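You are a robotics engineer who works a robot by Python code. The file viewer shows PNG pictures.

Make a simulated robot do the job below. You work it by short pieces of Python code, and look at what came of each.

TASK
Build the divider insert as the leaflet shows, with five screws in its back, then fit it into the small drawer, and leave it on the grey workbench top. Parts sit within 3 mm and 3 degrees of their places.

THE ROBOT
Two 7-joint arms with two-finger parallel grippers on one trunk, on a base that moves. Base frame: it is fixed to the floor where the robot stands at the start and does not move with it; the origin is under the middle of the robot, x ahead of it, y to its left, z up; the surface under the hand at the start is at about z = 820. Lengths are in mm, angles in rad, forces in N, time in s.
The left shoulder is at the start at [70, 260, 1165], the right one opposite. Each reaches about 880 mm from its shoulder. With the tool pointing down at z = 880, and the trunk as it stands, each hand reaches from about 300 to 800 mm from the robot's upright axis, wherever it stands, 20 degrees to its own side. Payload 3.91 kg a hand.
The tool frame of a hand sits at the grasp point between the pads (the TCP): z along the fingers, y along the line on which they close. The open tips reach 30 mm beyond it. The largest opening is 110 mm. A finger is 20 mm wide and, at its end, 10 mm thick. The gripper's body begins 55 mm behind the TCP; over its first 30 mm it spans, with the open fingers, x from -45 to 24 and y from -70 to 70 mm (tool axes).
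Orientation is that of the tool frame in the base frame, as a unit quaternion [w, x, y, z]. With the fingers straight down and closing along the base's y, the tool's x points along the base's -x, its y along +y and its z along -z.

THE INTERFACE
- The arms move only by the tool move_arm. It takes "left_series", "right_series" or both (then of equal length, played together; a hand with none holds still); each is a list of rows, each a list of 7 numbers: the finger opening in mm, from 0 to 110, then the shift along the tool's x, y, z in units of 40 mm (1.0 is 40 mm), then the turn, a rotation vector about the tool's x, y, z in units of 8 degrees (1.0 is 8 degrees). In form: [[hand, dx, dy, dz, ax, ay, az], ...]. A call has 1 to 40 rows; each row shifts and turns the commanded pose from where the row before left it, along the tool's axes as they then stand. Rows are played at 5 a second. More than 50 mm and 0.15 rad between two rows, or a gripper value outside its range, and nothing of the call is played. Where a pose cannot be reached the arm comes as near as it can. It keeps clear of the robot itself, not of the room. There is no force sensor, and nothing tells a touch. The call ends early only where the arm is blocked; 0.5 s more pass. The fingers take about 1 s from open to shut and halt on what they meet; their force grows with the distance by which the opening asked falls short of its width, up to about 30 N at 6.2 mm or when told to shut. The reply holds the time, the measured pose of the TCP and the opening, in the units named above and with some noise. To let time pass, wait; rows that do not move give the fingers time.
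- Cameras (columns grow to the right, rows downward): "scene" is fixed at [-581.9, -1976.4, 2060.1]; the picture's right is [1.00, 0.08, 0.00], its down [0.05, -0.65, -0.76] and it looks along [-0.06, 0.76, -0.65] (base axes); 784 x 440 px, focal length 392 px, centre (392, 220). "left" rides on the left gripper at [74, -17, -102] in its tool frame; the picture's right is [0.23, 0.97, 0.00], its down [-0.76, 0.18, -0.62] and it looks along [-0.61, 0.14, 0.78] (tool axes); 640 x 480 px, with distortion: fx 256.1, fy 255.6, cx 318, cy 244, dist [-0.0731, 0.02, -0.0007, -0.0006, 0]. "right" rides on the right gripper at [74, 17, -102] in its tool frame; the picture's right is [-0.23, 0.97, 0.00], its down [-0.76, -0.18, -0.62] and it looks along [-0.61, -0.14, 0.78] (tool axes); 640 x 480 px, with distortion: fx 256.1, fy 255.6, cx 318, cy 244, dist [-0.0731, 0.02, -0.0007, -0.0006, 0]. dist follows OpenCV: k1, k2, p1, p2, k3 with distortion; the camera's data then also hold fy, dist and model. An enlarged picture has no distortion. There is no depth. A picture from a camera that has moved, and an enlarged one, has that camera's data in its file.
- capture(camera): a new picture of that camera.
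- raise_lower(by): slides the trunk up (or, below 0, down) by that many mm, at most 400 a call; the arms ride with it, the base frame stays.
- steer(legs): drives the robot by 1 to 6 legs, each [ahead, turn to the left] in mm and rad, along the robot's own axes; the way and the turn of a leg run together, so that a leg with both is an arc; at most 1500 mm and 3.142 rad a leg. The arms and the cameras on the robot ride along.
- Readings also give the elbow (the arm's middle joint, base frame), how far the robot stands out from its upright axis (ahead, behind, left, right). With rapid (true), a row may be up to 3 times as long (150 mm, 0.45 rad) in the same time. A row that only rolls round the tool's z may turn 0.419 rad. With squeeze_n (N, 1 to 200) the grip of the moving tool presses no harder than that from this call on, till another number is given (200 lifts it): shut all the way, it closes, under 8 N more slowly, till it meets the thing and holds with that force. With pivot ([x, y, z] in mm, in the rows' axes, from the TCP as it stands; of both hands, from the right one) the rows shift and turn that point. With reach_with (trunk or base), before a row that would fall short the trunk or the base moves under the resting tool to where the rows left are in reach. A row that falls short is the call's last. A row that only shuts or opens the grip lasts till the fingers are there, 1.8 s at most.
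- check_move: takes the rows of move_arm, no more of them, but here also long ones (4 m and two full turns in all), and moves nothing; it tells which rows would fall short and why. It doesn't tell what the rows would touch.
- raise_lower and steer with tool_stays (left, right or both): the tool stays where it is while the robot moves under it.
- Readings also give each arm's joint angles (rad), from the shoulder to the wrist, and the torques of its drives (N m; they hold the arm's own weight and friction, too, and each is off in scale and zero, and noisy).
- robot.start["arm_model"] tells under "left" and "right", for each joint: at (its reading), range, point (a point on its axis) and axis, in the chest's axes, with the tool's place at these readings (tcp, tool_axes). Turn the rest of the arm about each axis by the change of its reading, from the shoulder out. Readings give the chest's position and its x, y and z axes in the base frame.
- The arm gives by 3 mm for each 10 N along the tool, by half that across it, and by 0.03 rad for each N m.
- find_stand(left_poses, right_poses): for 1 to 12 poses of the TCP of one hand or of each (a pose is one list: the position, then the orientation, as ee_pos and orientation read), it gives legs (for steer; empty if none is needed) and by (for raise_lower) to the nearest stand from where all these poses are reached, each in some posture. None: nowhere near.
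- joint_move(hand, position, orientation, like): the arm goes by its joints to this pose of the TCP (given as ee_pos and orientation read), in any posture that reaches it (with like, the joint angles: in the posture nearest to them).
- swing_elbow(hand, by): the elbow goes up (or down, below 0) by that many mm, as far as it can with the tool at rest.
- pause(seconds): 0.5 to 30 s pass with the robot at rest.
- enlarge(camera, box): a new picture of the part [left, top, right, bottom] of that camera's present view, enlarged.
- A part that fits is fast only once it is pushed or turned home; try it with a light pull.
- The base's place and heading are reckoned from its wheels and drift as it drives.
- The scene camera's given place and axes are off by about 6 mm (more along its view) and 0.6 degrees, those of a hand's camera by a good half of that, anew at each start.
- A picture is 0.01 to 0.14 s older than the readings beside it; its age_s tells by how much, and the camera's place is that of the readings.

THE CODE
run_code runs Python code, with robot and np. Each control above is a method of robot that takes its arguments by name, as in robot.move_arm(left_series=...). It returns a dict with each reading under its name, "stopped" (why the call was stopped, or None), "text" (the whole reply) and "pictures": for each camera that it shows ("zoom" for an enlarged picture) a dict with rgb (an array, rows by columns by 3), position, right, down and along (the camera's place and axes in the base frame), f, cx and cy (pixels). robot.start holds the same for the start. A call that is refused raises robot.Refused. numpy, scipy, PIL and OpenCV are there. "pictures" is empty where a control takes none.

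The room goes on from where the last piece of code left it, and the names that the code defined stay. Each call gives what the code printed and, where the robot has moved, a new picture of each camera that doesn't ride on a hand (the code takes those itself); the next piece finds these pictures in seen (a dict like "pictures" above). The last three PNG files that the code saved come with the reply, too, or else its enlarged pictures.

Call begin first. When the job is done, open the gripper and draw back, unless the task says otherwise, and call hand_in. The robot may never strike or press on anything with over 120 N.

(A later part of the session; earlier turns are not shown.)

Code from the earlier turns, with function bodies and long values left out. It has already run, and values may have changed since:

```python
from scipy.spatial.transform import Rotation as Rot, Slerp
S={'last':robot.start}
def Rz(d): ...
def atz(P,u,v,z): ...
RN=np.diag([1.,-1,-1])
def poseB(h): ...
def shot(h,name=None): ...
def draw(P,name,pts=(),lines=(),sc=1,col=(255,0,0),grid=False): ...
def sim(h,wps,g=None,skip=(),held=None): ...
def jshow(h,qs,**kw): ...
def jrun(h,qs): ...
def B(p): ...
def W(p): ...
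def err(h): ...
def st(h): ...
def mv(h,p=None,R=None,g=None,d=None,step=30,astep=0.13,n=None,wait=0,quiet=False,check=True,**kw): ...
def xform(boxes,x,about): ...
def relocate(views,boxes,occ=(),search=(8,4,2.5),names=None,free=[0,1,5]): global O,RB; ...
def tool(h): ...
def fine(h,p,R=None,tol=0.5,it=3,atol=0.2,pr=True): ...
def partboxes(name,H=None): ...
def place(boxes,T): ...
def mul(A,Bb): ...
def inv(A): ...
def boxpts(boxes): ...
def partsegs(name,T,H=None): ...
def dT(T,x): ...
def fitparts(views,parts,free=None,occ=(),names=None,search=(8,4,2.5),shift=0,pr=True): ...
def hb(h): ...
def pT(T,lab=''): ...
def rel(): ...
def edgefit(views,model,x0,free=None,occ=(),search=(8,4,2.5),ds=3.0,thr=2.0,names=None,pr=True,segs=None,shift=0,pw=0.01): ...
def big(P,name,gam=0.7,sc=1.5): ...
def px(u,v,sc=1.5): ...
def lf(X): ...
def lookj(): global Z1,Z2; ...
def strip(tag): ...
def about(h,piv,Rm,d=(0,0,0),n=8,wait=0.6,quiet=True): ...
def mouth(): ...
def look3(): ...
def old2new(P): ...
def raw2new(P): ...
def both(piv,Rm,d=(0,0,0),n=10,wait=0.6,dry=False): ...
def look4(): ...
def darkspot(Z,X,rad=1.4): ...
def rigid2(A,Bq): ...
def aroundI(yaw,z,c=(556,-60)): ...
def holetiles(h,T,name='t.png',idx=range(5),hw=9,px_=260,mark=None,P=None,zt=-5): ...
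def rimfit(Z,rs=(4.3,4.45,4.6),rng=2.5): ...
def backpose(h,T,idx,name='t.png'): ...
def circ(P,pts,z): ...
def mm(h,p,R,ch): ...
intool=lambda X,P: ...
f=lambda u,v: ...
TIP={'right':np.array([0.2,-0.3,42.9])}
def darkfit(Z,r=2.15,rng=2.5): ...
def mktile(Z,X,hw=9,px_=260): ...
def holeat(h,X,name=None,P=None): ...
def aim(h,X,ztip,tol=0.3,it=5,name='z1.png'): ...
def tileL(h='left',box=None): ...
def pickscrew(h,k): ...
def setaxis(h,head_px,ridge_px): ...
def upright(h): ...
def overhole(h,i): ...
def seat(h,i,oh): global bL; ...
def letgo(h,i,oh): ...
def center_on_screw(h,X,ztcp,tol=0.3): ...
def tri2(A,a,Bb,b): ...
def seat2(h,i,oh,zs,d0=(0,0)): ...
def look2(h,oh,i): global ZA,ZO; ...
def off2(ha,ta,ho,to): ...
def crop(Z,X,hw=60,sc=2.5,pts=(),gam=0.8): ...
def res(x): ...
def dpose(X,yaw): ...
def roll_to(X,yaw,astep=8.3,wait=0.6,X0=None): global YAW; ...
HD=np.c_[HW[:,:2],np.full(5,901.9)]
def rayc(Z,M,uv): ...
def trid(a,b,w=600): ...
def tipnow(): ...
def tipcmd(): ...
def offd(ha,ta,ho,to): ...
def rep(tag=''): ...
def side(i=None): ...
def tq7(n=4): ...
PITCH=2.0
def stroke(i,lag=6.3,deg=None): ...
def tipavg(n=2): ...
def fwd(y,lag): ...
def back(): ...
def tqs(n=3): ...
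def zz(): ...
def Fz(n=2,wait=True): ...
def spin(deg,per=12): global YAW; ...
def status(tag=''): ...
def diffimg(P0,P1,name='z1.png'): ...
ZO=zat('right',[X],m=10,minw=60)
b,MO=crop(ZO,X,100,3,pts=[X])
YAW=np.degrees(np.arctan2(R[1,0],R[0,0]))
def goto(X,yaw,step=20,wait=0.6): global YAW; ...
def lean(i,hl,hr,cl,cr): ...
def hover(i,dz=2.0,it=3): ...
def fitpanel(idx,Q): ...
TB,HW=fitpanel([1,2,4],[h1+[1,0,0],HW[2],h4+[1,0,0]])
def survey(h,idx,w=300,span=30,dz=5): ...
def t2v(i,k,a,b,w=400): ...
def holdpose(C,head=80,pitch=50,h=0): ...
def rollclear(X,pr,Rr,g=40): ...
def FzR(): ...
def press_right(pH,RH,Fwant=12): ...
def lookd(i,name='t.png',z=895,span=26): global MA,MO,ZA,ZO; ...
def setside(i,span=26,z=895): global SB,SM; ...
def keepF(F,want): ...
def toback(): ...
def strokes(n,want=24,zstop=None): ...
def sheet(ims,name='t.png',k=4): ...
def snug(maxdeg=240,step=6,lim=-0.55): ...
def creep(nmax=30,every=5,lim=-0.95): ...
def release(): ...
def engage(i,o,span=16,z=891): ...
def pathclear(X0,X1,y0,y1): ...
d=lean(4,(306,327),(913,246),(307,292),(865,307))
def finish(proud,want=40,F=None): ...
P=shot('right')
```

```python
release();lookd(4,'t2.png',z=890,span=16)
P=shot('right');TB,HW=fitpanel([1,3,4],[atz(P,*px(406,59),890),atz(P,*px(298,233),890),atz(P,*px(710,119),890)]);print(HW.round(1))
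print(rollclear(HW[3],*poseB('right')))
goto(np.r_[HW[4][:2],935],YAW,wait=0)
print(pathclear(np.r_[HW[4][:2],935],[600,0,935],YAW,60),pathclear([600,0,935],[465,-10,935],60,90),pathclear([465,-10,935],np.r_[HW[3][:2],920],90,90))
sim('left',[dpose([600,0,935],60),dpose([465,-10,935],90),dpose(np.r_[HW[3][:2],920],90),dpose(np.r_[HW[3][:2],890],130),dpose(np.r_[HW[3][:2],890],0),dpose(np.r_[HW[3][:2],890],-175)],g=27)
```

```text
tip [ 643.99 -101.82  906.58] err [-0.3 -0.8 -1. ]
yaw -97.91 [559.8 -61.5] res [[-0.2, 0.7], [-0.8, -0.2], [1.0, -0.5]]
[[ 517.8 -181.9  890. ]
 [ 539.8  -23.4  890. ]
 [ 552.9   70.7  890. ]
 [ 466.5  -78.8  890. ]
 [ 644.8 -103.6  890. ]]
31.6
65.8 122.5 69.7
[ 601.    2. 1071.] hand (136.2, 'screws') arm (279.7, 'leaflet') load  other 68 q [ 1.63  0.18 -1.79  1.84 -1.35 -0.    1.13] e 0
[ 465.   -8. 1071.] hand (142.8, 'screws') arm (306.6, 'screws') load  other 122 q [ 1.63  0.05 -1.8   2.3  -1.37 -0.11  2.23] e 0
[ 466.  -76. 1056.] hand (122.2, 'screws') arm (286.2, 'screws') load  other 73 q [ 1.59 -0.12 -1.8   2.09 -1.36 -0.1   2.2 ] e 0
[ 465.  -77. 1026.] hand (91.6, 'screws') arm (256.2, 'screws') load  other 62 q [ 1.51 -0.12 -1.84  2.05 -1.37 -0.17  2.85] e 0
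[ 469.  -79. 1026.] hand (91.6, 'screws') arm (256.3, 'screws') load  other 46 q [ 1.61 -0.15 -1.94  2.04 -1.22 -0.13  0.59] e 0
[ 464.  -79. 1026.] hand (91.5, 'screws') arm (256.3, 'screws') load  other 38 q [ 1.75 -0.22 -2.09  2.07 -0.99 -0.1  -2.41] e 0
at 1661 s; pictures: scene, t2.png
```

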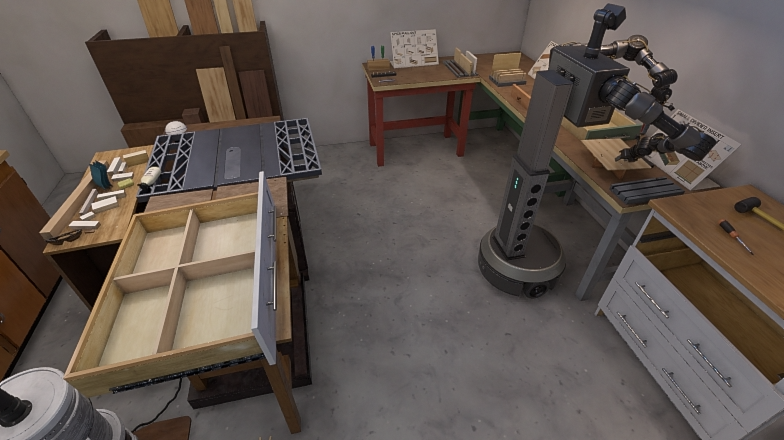

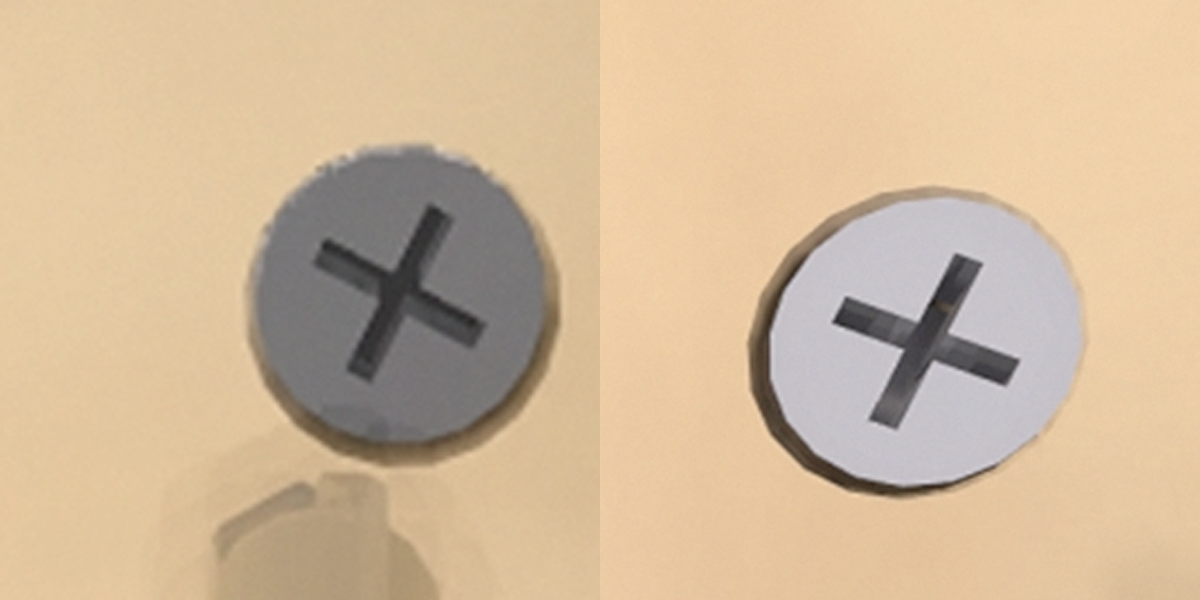

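```python
h4=HW[4].copy();d=lean(4,(400,293),(926,341),(403,304),(918,341))
YHI=115
def toback():
    n=int((YHI-YAW)/16)
    if n>0: spin(-16*n,per=16)
goto([600,0,935],60,wait=0);goto([465,-10,935],90,wait=0);goto(np.r_[HW[3][:2]+[-1,2],922],90);T0=tqs(4);lookd(3,span=30)
```

```text
head [ 644.53 -105.01  891.16] hole [ 644.28 -105.01  891.29] gap [ 0.29 -0.78 -0.16] head-hole [ 0.26 -0.01 -0.13]
tip [464.16 -77.14 922.23] err [-1.2  0.2 -0. ]
at 1669 s; pictures: scene, t.png
```

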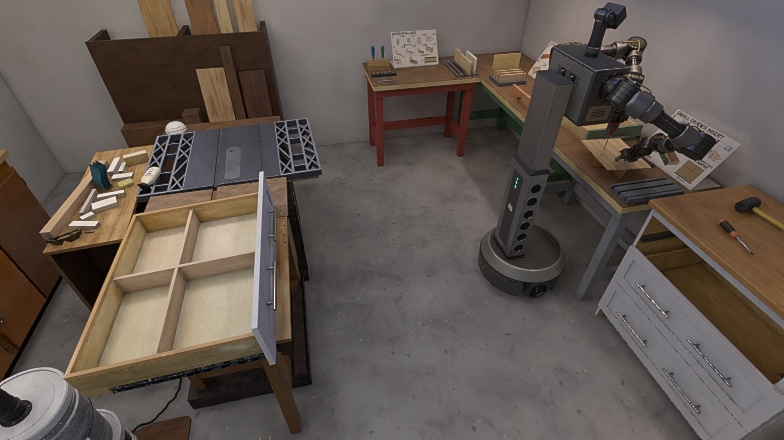

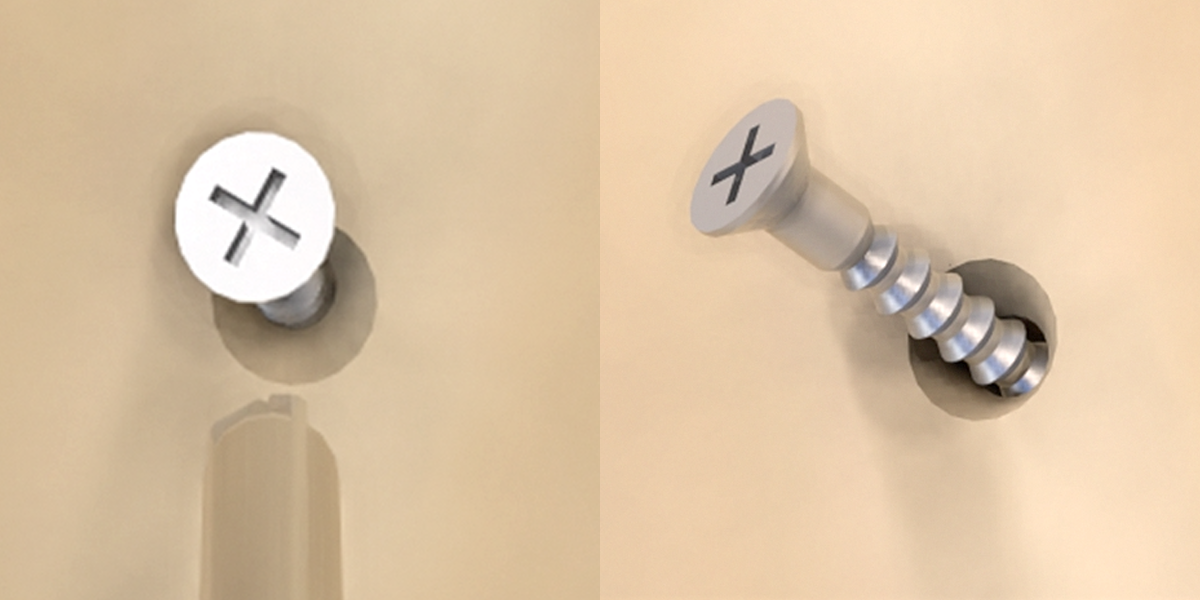

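```python
d=lean(3,(255,217),(742,165),(294,301),(982,339))
spin(4.8,per=4.8);hover(3,3.0);lookd(3,span=30)
```

```text
head [463.05 -73.76 901.07] hole [466.55 -80.28 890.47] gap [-1.03 -0.65  0.12] head-hole [-3.54  6.5  10.6 ]
tip [461.78 -74.15 903.73] err [ 1.1  0.5 -0.9]
at 1675 s; pictures: scene, t.png
```

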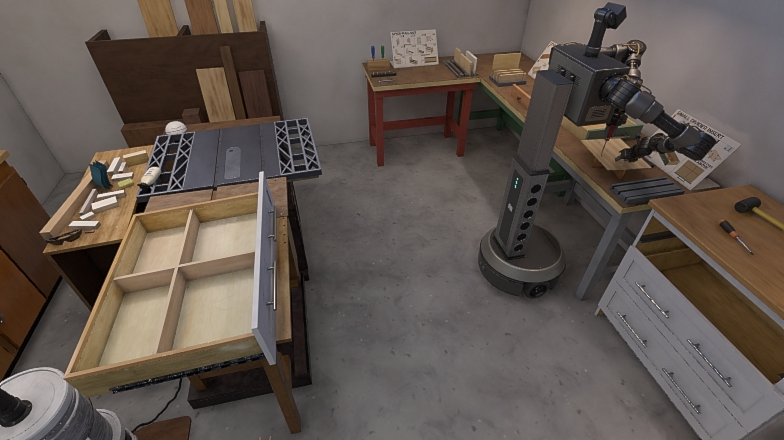

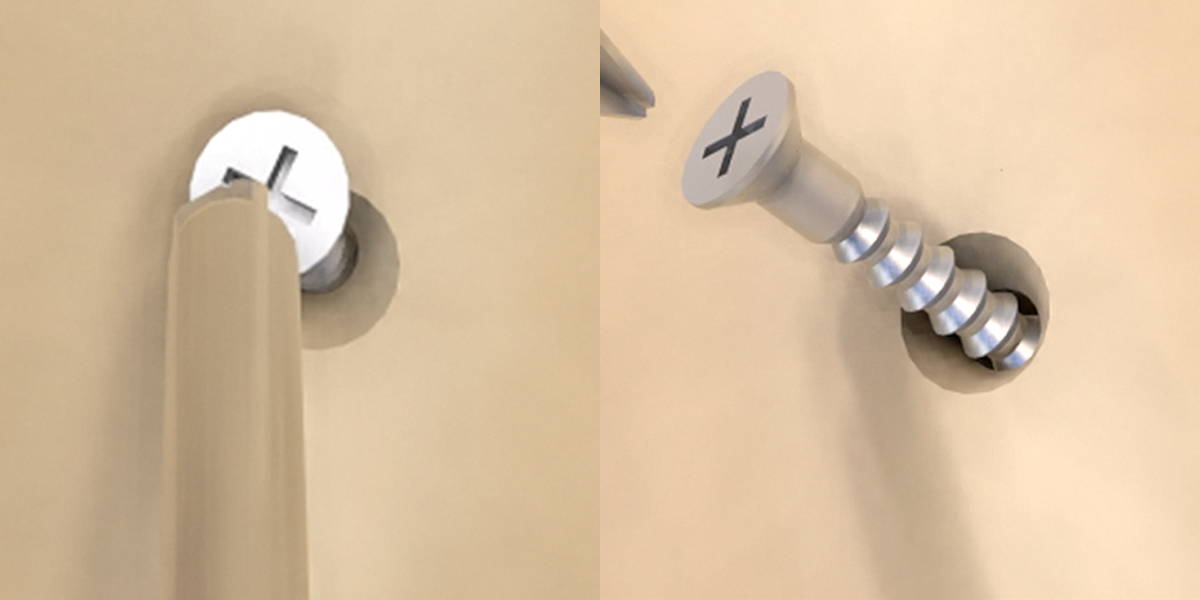

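```python
o=offd((270,192),(237,197),(734,138),(646,109))
mv('left',d=np.r_[-o[:2],1.2-o[2]],n=1,wait=0.7,quiet=True);lookd(3,span=30)
```

```text
head [463.9  -73.35 901.07] tip-head [-1.71  0.67  3.57] [-1.77  0.64  3.58] tip in tool [ -0.9    0.59 134.79]
tip [463.88 -75.26 901.4 ] err [ 1.1 -0.6 -1.3]
at 1676 s; pictures: scene, t.png
```

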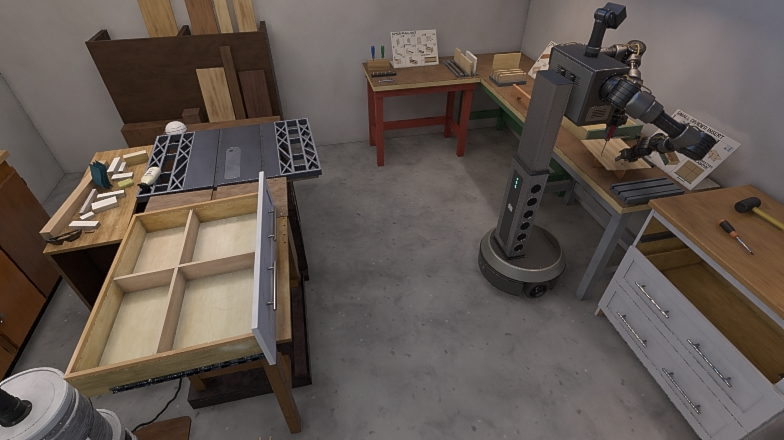

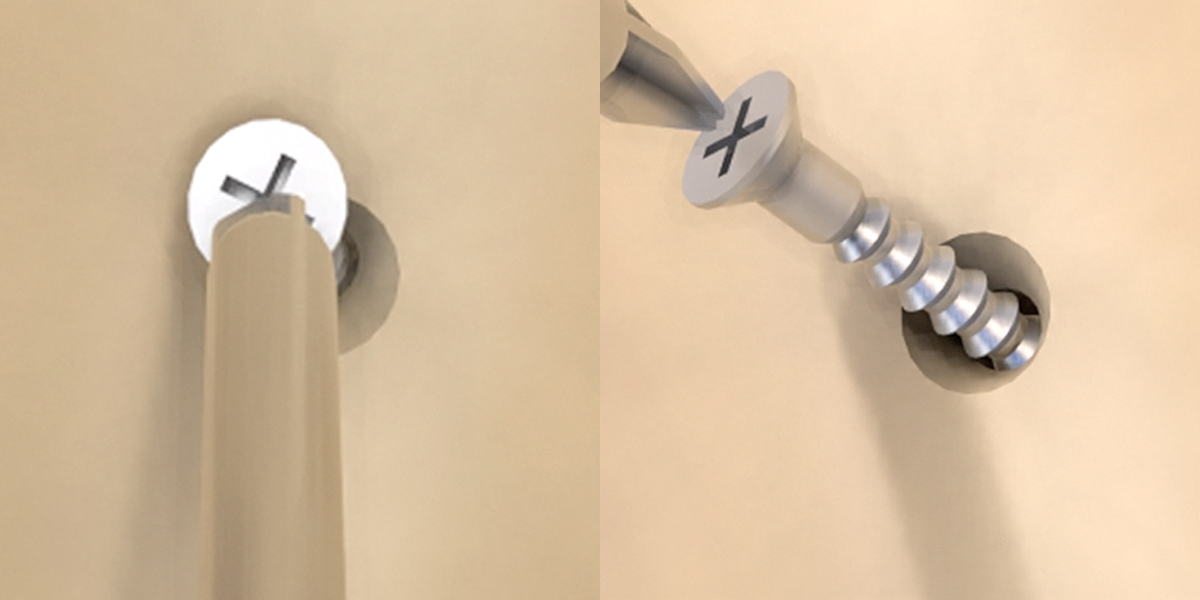

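```python
TIP['left']=np.array([-1.0,0.5,135.2])
o=offd((267,201),(274,208),(734,138),(719,119))
setside(3,span=32,z=896);u_=-d[:2]/np.linalg.norm(d[:2])
mv('left',d=np.r_[-o[:2]+0.2*u_,-0.8-o[2]],n=2,wait=0.6,quiet=True);ims=[side()]
for k in range(3):
    mv('left',d=np.r_[1.3*u_,0.2],n=2,wait=0.6,quiet=True);ims.append(side());print(tipnow().round(1))
sheet(ims,'t2.png');lookd(3,span=30)
```

```text
head [463.89 -73.69 901.42] tip-head [0.31 0.17 1.41] [0.36 0.2  1.4 ] tip in tool [ -0.63   0.48 134.27]
[463.6 -73.5 899.6]
[464.2 -74.2 900.6]
[464.4 -74.6 900.7]
tip [464.39 -74.56 900.71] err [ 0.1  1.3 -1.4]
at 1681 s; pictures: scene, t2.png, t.png
```

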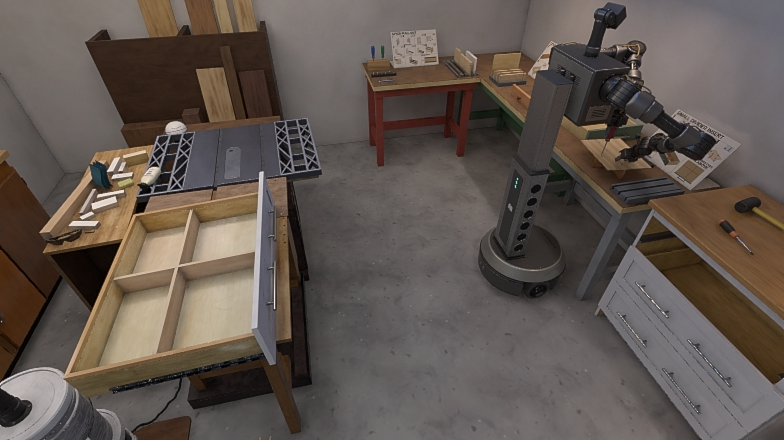

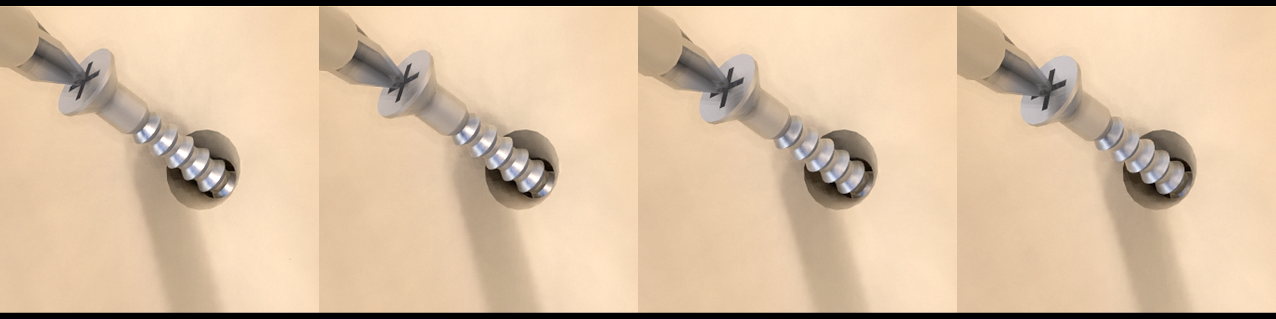

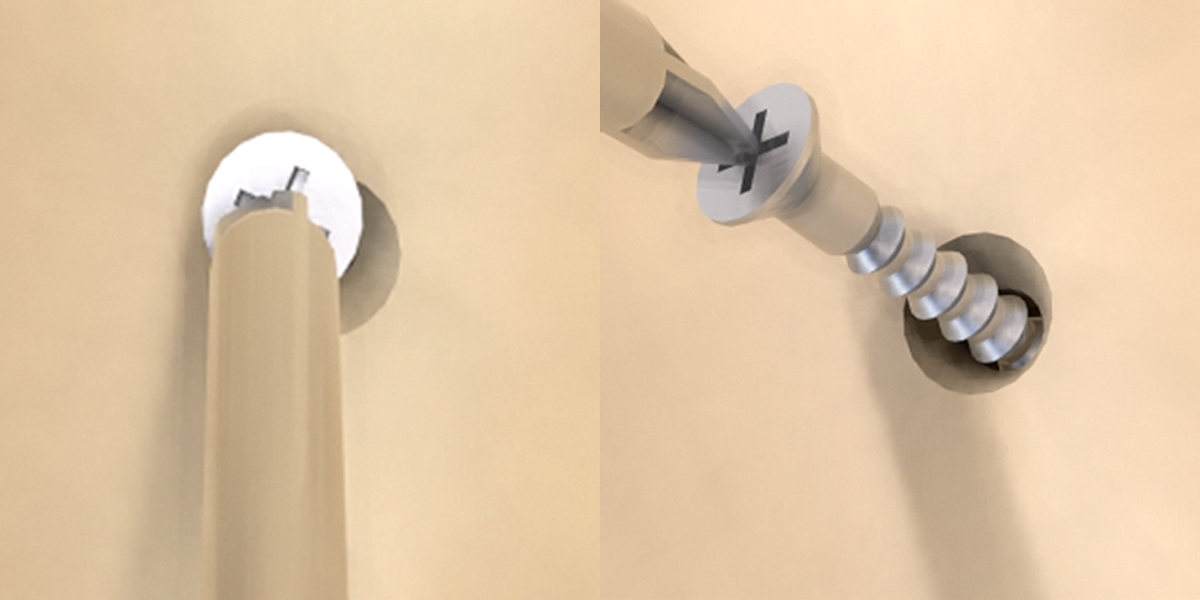

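```python
ims=[]
for k in range(4):
    mv('left',d=np.r_[1.1*u_,0.25],n=2,wait=0.6,quiet=True);ims.append(side());print(tipnow().round(1),(tipnow()-tipcmd()).round(1))
sheet(ims,'t2.png');lookd(3,span=30)
```

```text
[465.9 -78.7 900.7] [ 0.3 -0.5 -1.6]
[467.2 -79.4 900.6] [ 1.1 -0.3 -1.8]
[466.9 -80.4 900.7] [ 0.3 -0.3 -2.1]
[467.8 -81.1 900.1] [ 0.7 -0.  -2.9]
tip [467.78 -81.1  900.07] err [ 1.6  0.4 -2.9]
at 1686 s; pictures: scene, t2.png, t.png
```

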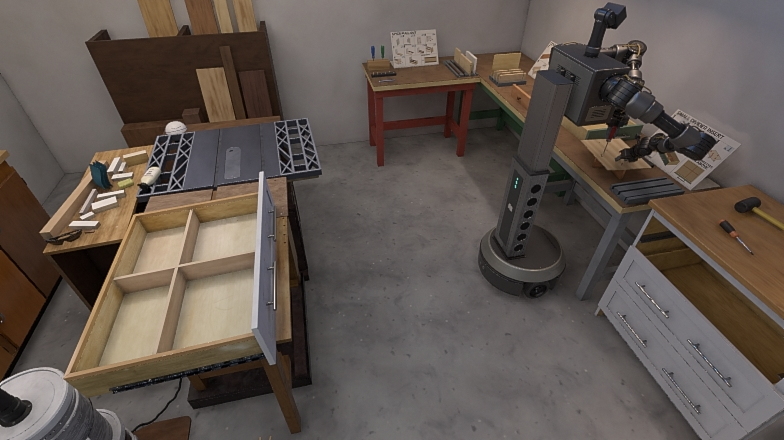

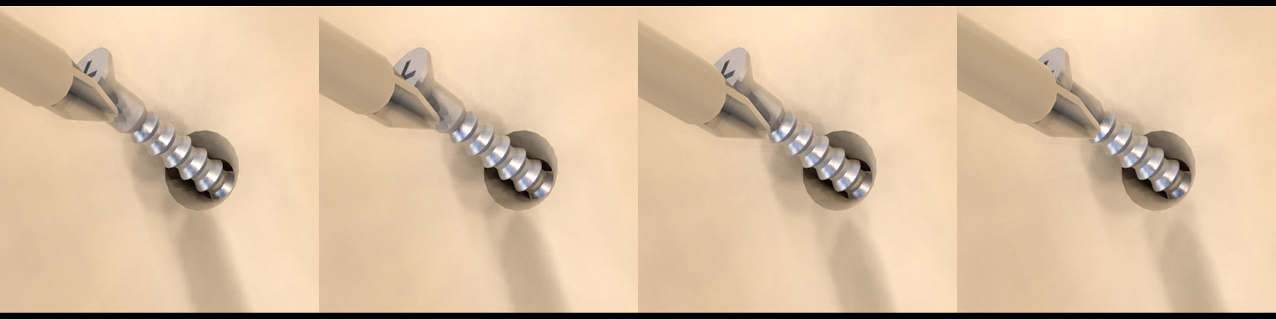

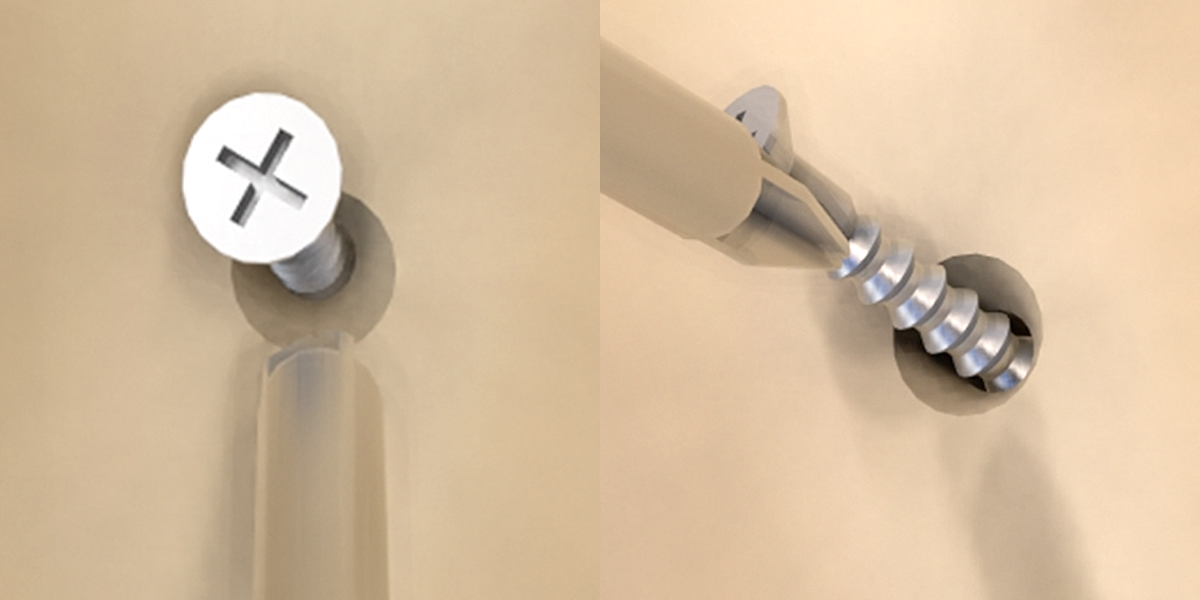

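```python
mv('left',d=[0,0,22],step=5,wait=0.5,quiet=True)
HD[3]=np.array([463.3,-73.6,901.2]);ax3=HD[3]-np.r_[HW[3][:2],887.5];ax3/=np.linalg.norm(ax3);print(ax3,np.degrees(np.arccos(ax3[2])))
rv=np.cross([0,0,1],ax3);rv=rv/np.linalg.norm(rv)*np.radians(26);Rt3=Rot.from_rotvec(rv).as_matrix();a3=Rt3[:,2]
Rd=Rt3@Rz(YAW)@RN;pd=lambda s:HD[3]+a3*s-Rd@TIP['left']
sim('left',[(pd(20),Rd),(pd(-3),Rd)],g=27)
```

```text
[-0.209  0.429  0.879] 28.470041409043773
[ 433.  -11. 1040.] hand (115.8, 'back') arm (252.7, 'back') load  other 76 q [ 1.76 -0.02 -2.47  2.41 -0.4  -0.79  1.84] e 0.095
[ 438.  -21. 1020.] hand (94.5, 'back') arm (241.5, 'back') load  other 130 q [ 1.71 -0.03 -2.47  2.41 -0.43 -0.87  1.85] e 0.034
every row is in reach
at 1688 s; pictures: scene
```

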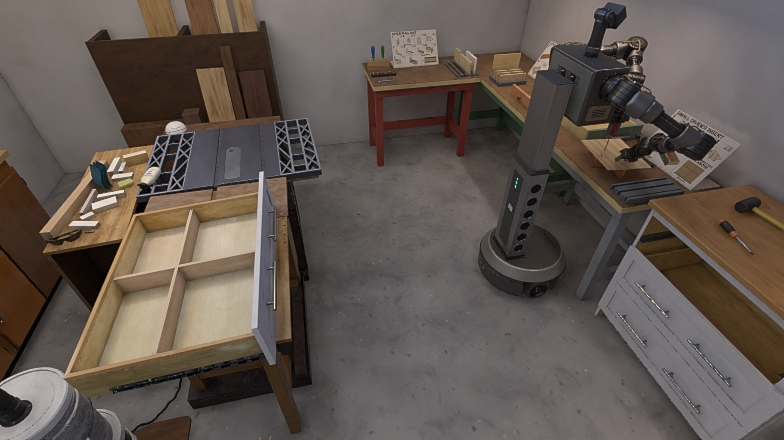

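```python
rv=rv/np.linalg.norm(rv)*np.radians(24);Rt3=Rot.from_rotvec(rv).as_matrix();a3=Rt3[:,2];Rd=Rt3@Rz(YAW)@RN
pr0=tool('right')[0];t0=tipcmd();t1=HD[3]+a3*12
about('left',t0,Rt3,d=t1-t0,n=10,wait=0.7);st('left');print(tipnow()-t1, tool('right')[0]-pr0,S['last']['chest position'])
e=HD[3]+a3*4-tipnow();mv('left',d=e,n=4,wait=0.7,quiet=True);lookd(3,span=34,z=897)
```

```text
L B [ 436.2  -20.  1034.8] x [ 0.11  0.93 -0.34] z [ 0.178 -0.357 -0.917] w 29.9 err [-0.5 -1.2 -0.4] [0.49 0.06 0.14] q [ 1.54  0.08 -2.05  2.5  -1.13 -0.78  2.2 ]
[ 0.258  0.145 -1.17 ] [0.21  0.557 0.131] [155.7, -24.6, 1375.4]
tip [462.92 -72.45 904.64] err [-0.2 -1.2 -0.8]
at 1693 s; pictures: scene, t.png
```

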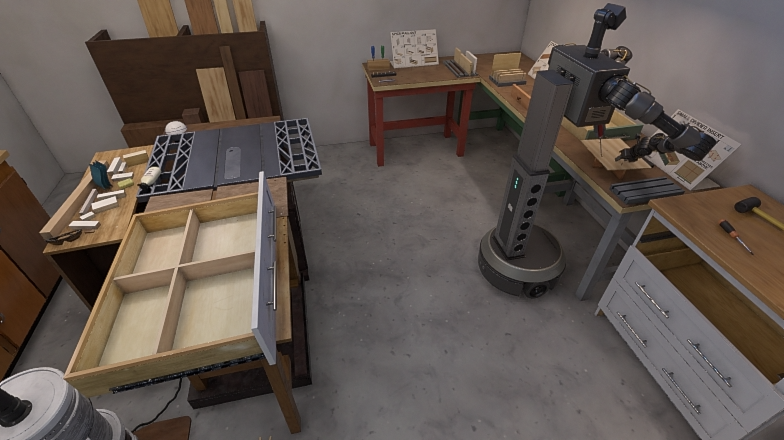

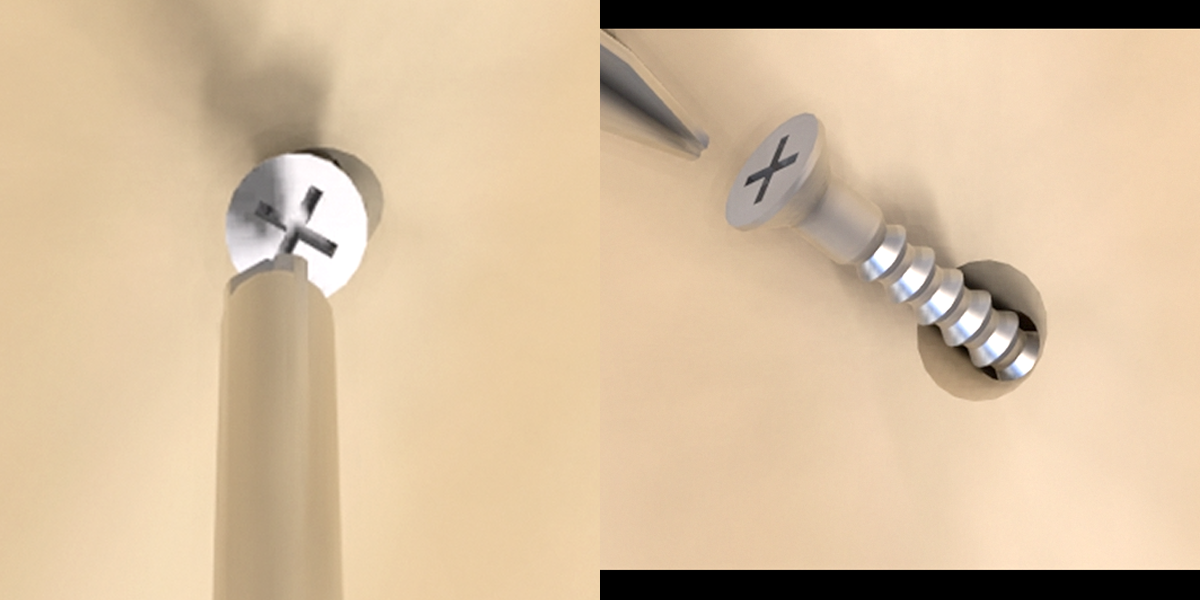

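```python
o=offd((297,224),(278,270),(771,171),(702,146))
spin(4.8,per=4.8);mv('left',d=a3*1.2-o,n=1,wait=0.7,quiet=True);lookd(3,span=24,z=900)
```

```text
head [464.46 -72.27 900.56] tip-head [-1.57  0.08  3.86] [-1.22  0.27  3.8 ] tip in tool [ -0.69   0.41 135.31]
tip [463.33 -71.77 901.41] err [ 0.5  0.8 -1.8]
at 1695 s; pictures: scene, t.png
```

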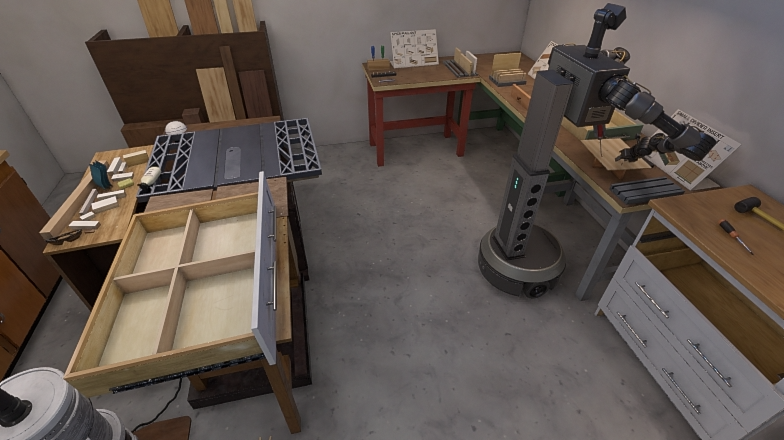

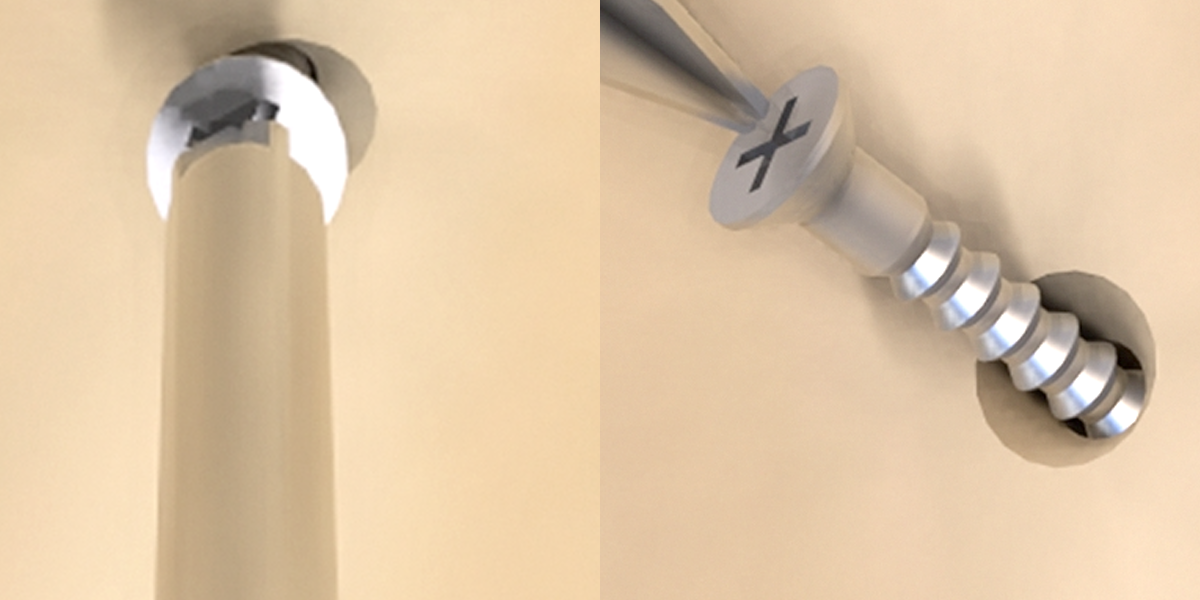

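```python
o=offd((247,157),(248,141),(773,145),(756,118));lat=o-a3*(o@a3);print(lat,o@a3)
setside(3,span=32,z=896);mv('left',d=-lat-a3*(o@a3+0.6),n=2,wait=0.6,quiet=True);ims=[side()]
for k in range(2):
    mv('left',d=-a3*1.6,n=2,wait=0.6,quiet=True);ims.append(side());print(tipnow().round(1),(tipnow()-tipcmd()).round(1))
sheet(ims,'t2.png');lookd(3,span=24,z=900)
```

```text
head [463.54 -72.7  900.63] tip-head [-0.13  1.06  0.37] [-0.12  1.06  0.37] tip in tool [ -0.73   0.47 135.54]
[ 0.009  0.79  -0.314] 0.749601608889771
[465.2 -74.1 899.3] [ 1.1 -0.3 -1.6]
[465.1 -74.3 898.2] [ 0.8  0.2 -1.3]
tip [465.08 -74.31 898.18] err [ 0.7  1.3 -1.3]
at 1699 s; pictures: scene, t2.png, t.png
```

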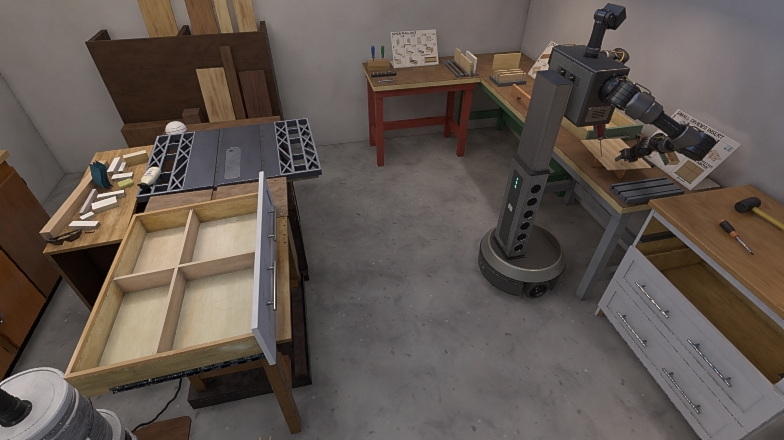

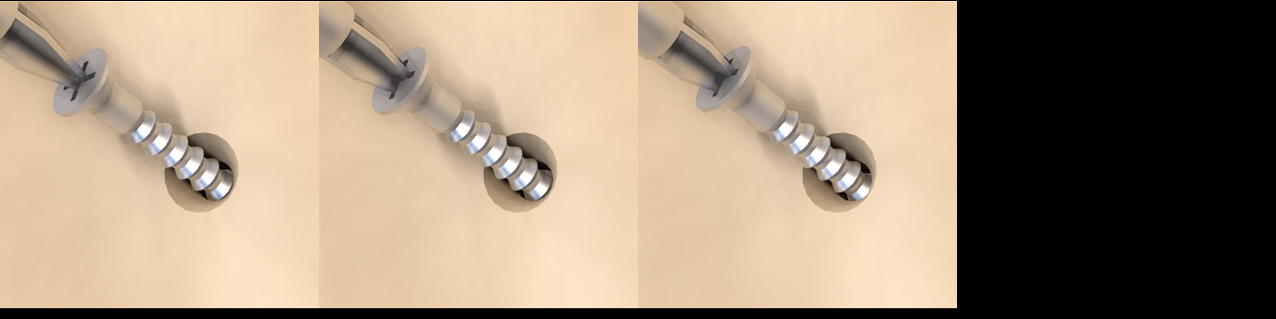

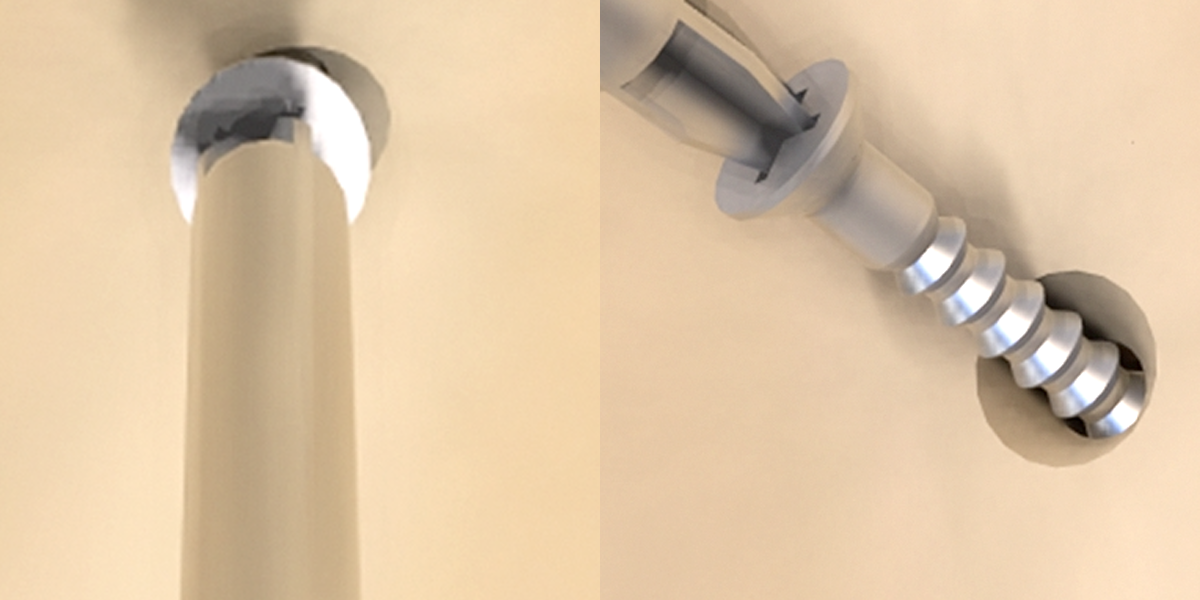

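```python
mv('left',d=-a3*0.8,n=1,quiet=True);ims=[]
Rs=Rot.from_rotvec(-rv/4).as_matrix()
for k in range(4):
    about('left',tipcmd(),Rs,d=[0.55,-1.4,(0.5,0.3,0.1,0)[k]],n=2,wait=0.6);ims.append(side());print(tipnow().round(1),(tipnow()-tipcmd()).round(1))
sheet(ims,'t2.png');lookd(3,span=26);st('left')
```

```text
[465.6 -74.4 898.1] [ 0.6  1.8 -1.1]
[465.7 -77.2 897.9] [ 0.1  0.4 -1.6]
[466.1 -78.2 899.1] [-0.   0.8 -0.5]
[467.7 -79.  899.1] [ 1.   1.3 -0.5]
tip [467.67 -79.03 899.1 ] err [ 2.   0.  -0.2]
L B [ 468.3  -79.3 1034.6] x [0.16 0.99 0.01] z [-0.003  0.008 -1.   ] w 29.9 err [ 2.   0.  -0.2] [0.45 0.15 0.18] q [ 1.64 -0.16 -1.95  2.05 -1.19 -0.11  2.01]
at 1705 s; pictures: scene, t2.png, t.png
```

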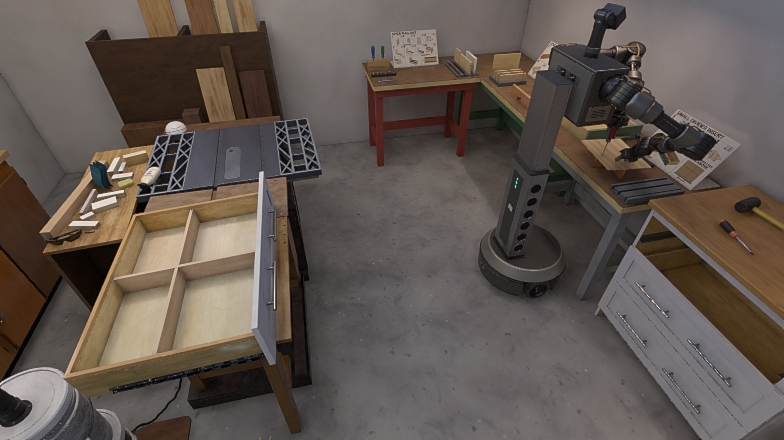

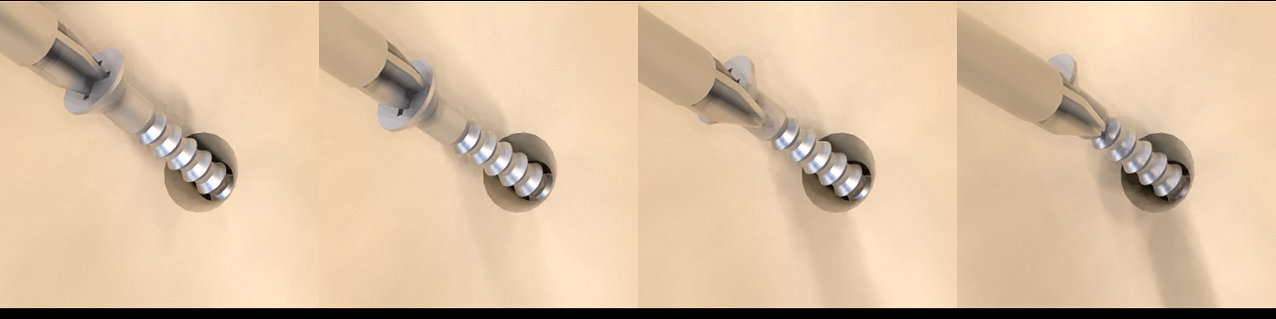

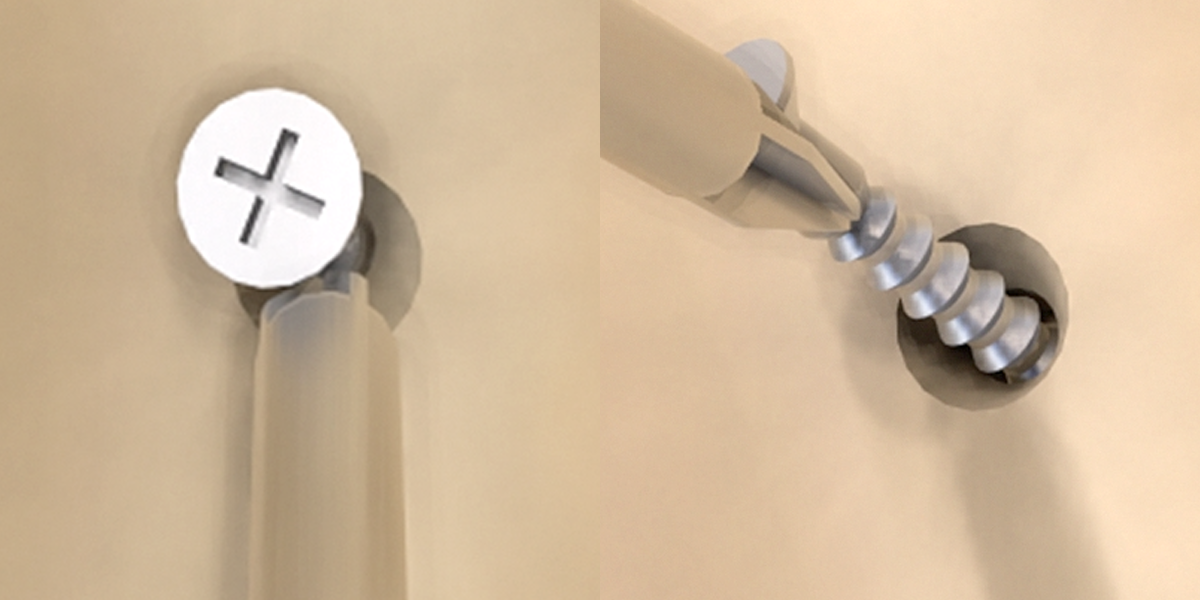

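```python
mv('left',d=[0.4,-0.8,22],step=5,wait=0.6,quiet=True);lookd(3,span=30)
```

```text
tip [467.93 -81.03 918.97] err [ 0.9  0.2 -2.7]
at 1707 s; pictures: scene, t.png
```

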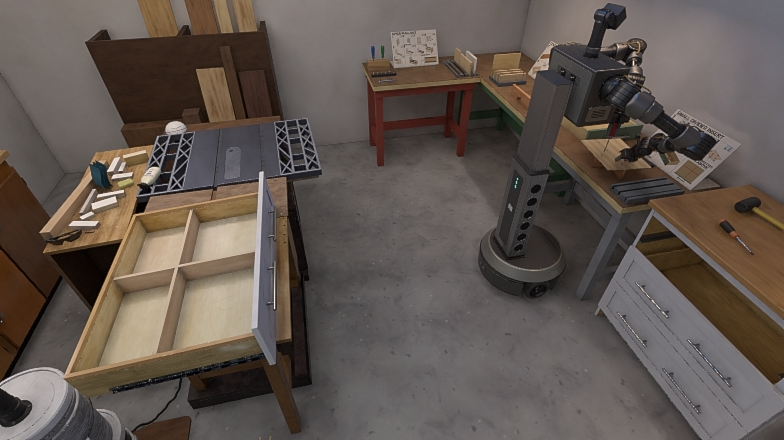

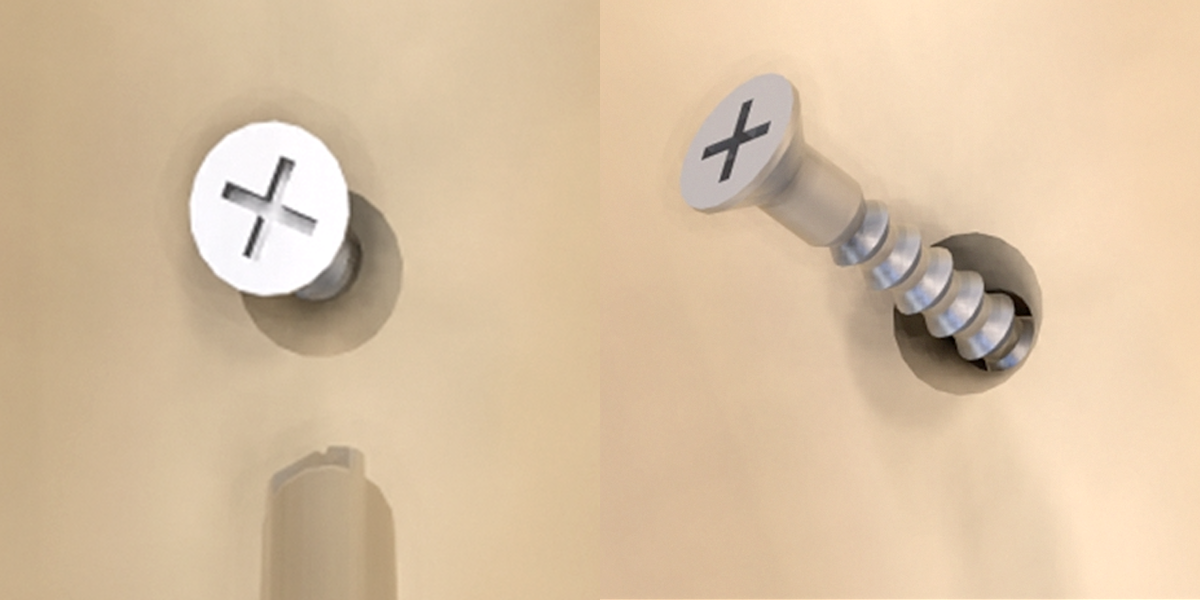

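```python
H=trid((270,208),(736,141));C=trid((321,273),(968,313));print(H,C)
Hh,Cc=H[1],C[1]
for uv,L in [((861,232),6.4),((896,257),8.4),((924,279),10.4),((955,303),12.4),((985,326),14.4)]:
    o,dd=rayc(ZO,MO,(uv[0]-600,uv[1]));b=dd@(Hh-o);c=L*L-(np.sum((Hh-o)**2)-b*b);s=b+np.sqrt(max(c,0));a=(o+dd*s-Hh)/L
    tip=Hh+20*a;print(L,'axis',a.round(2),'tilt',np.degrees(np.arccos(-a[2])).round(1),'tip-hole',(tip-Cc).round(1),'at z-5',(Hh+a*((Cc[2]-5-Hh[2])/a[2])-Cc).round(1))
```

```text
(array([464.725, -74.097, 902.057]), array([464.823, -74.04 , 902.043])) (array([467.598, -80.032, 891.069]), array([467.769, -79.932, 891.044]))
6.4 axis [ 0.31 -0.55 -0.77] tilt 39.2 tip-hole [ 3.3 -5.1 -4.5] at z-5 [ 3.5 -5.5 -5. ]
8.4 axis [ 0.28 -0.5  -0.82] tilt 34.9 tip-hole [ 2.6 -4.1 -5.4] at z-5 [ 2.4 -3.9 -5. ]
10.4 axis [ 0.21 -0.43 -0.88] tilt 28.5 tip-hole [ 1.3 -2.7 -6.6] at z-5 [ 0.9 -1.9 -5. ]
12.4 axis [ 0.2  -0.41 -0.89] tilt 27.1 tip-hole [ 1.  -2.3 -6.8] at z-5 [ 0.6 -1.5 -5. ]
14.4 axis [ 0.18 -0.4  -0.9 ] tilt 25.9 tip-hole [ 0.7 -2.  -7. ] at z-5 [ 0.3 -1.2 -5. ]
at 1707 s; pictures: none, as the robot has not moved
```

```python
HD[3]=H[0];HW[3]=np.r_[C[0][:2],890];TIP['left']=np.array([-0.7,0.45,135.4])
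ax3=np.array([-0.19,0.405,0.89]);rv=np.cross([0,0,1],ax3);rv=rv/np.linalg.norm(rv)*np.radians(24);Rt3=Rot.from_rotvec(rv).as_matrix();a3=Rt3[:,2]
t0=tipcmd();t1=HD[3]+a3*12
about('left',t0,Rt3,d=t1-t0,n=10,wait=0.7)
e=HD[3]+a3*4-tipnow();mv('left',d=e,n=4,wait=0.7,quiet=True);lookd(3,span=26,z=900)
```

```text
tip [465.33 -73.5  905.73] err [ 0.9  0.4 -1.5]
at 1712 s; pictures: scene, t.png
```

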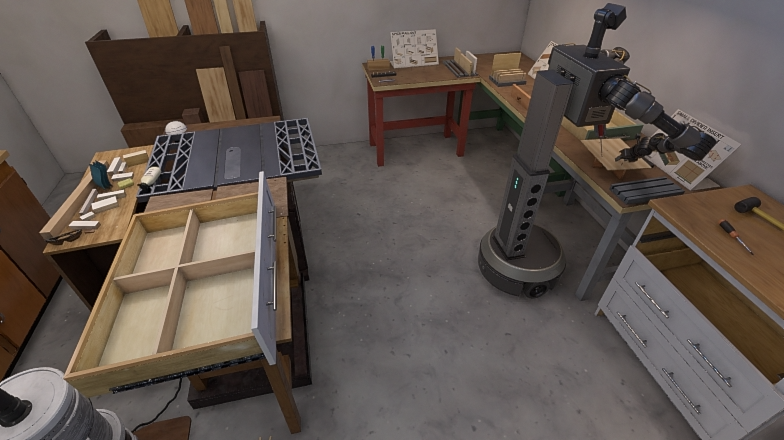

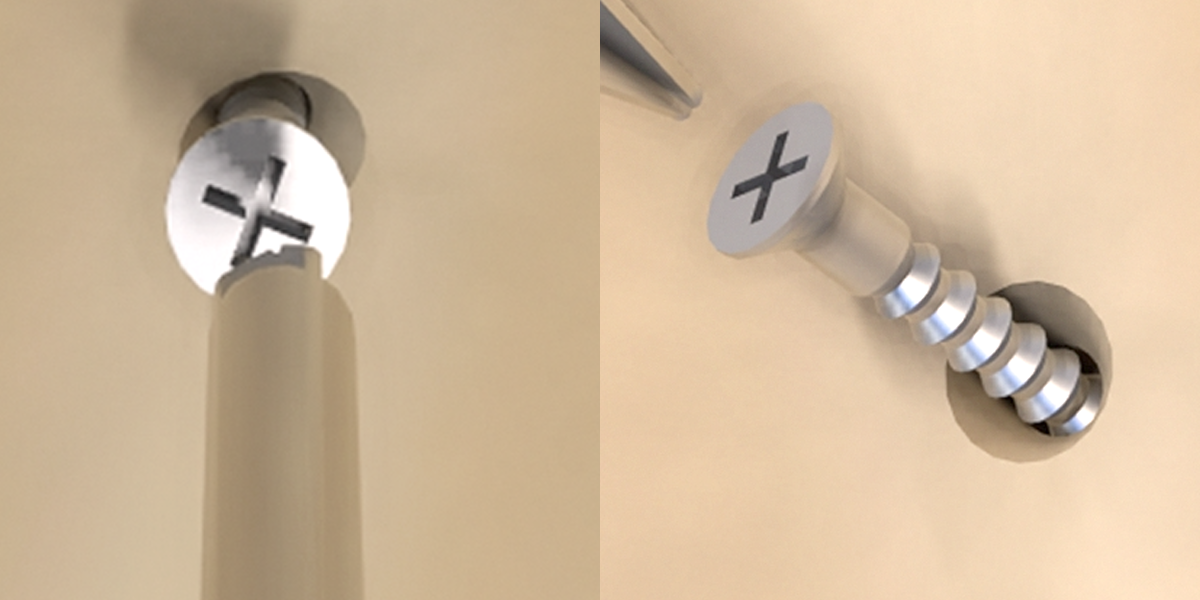

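```python
o=offd((258,212),(284,263),(770,177),(692,107))
mv('left',d=a3*1.2-o,n=1,wait=0.7,quiet=True);lookd(3,span=24,z=900)
```

```text
head [464.88 -73.79 901.92] tip-head [0.31 1.12 4.49] [0.2  1.06 4.52] tip in tool [ -0.19   0.38 134.44]
tip [464.74 -74.17 902.76] err [ 0.5  0.2 -0.9]
at 1714 s; pictures: scene, t.png
```

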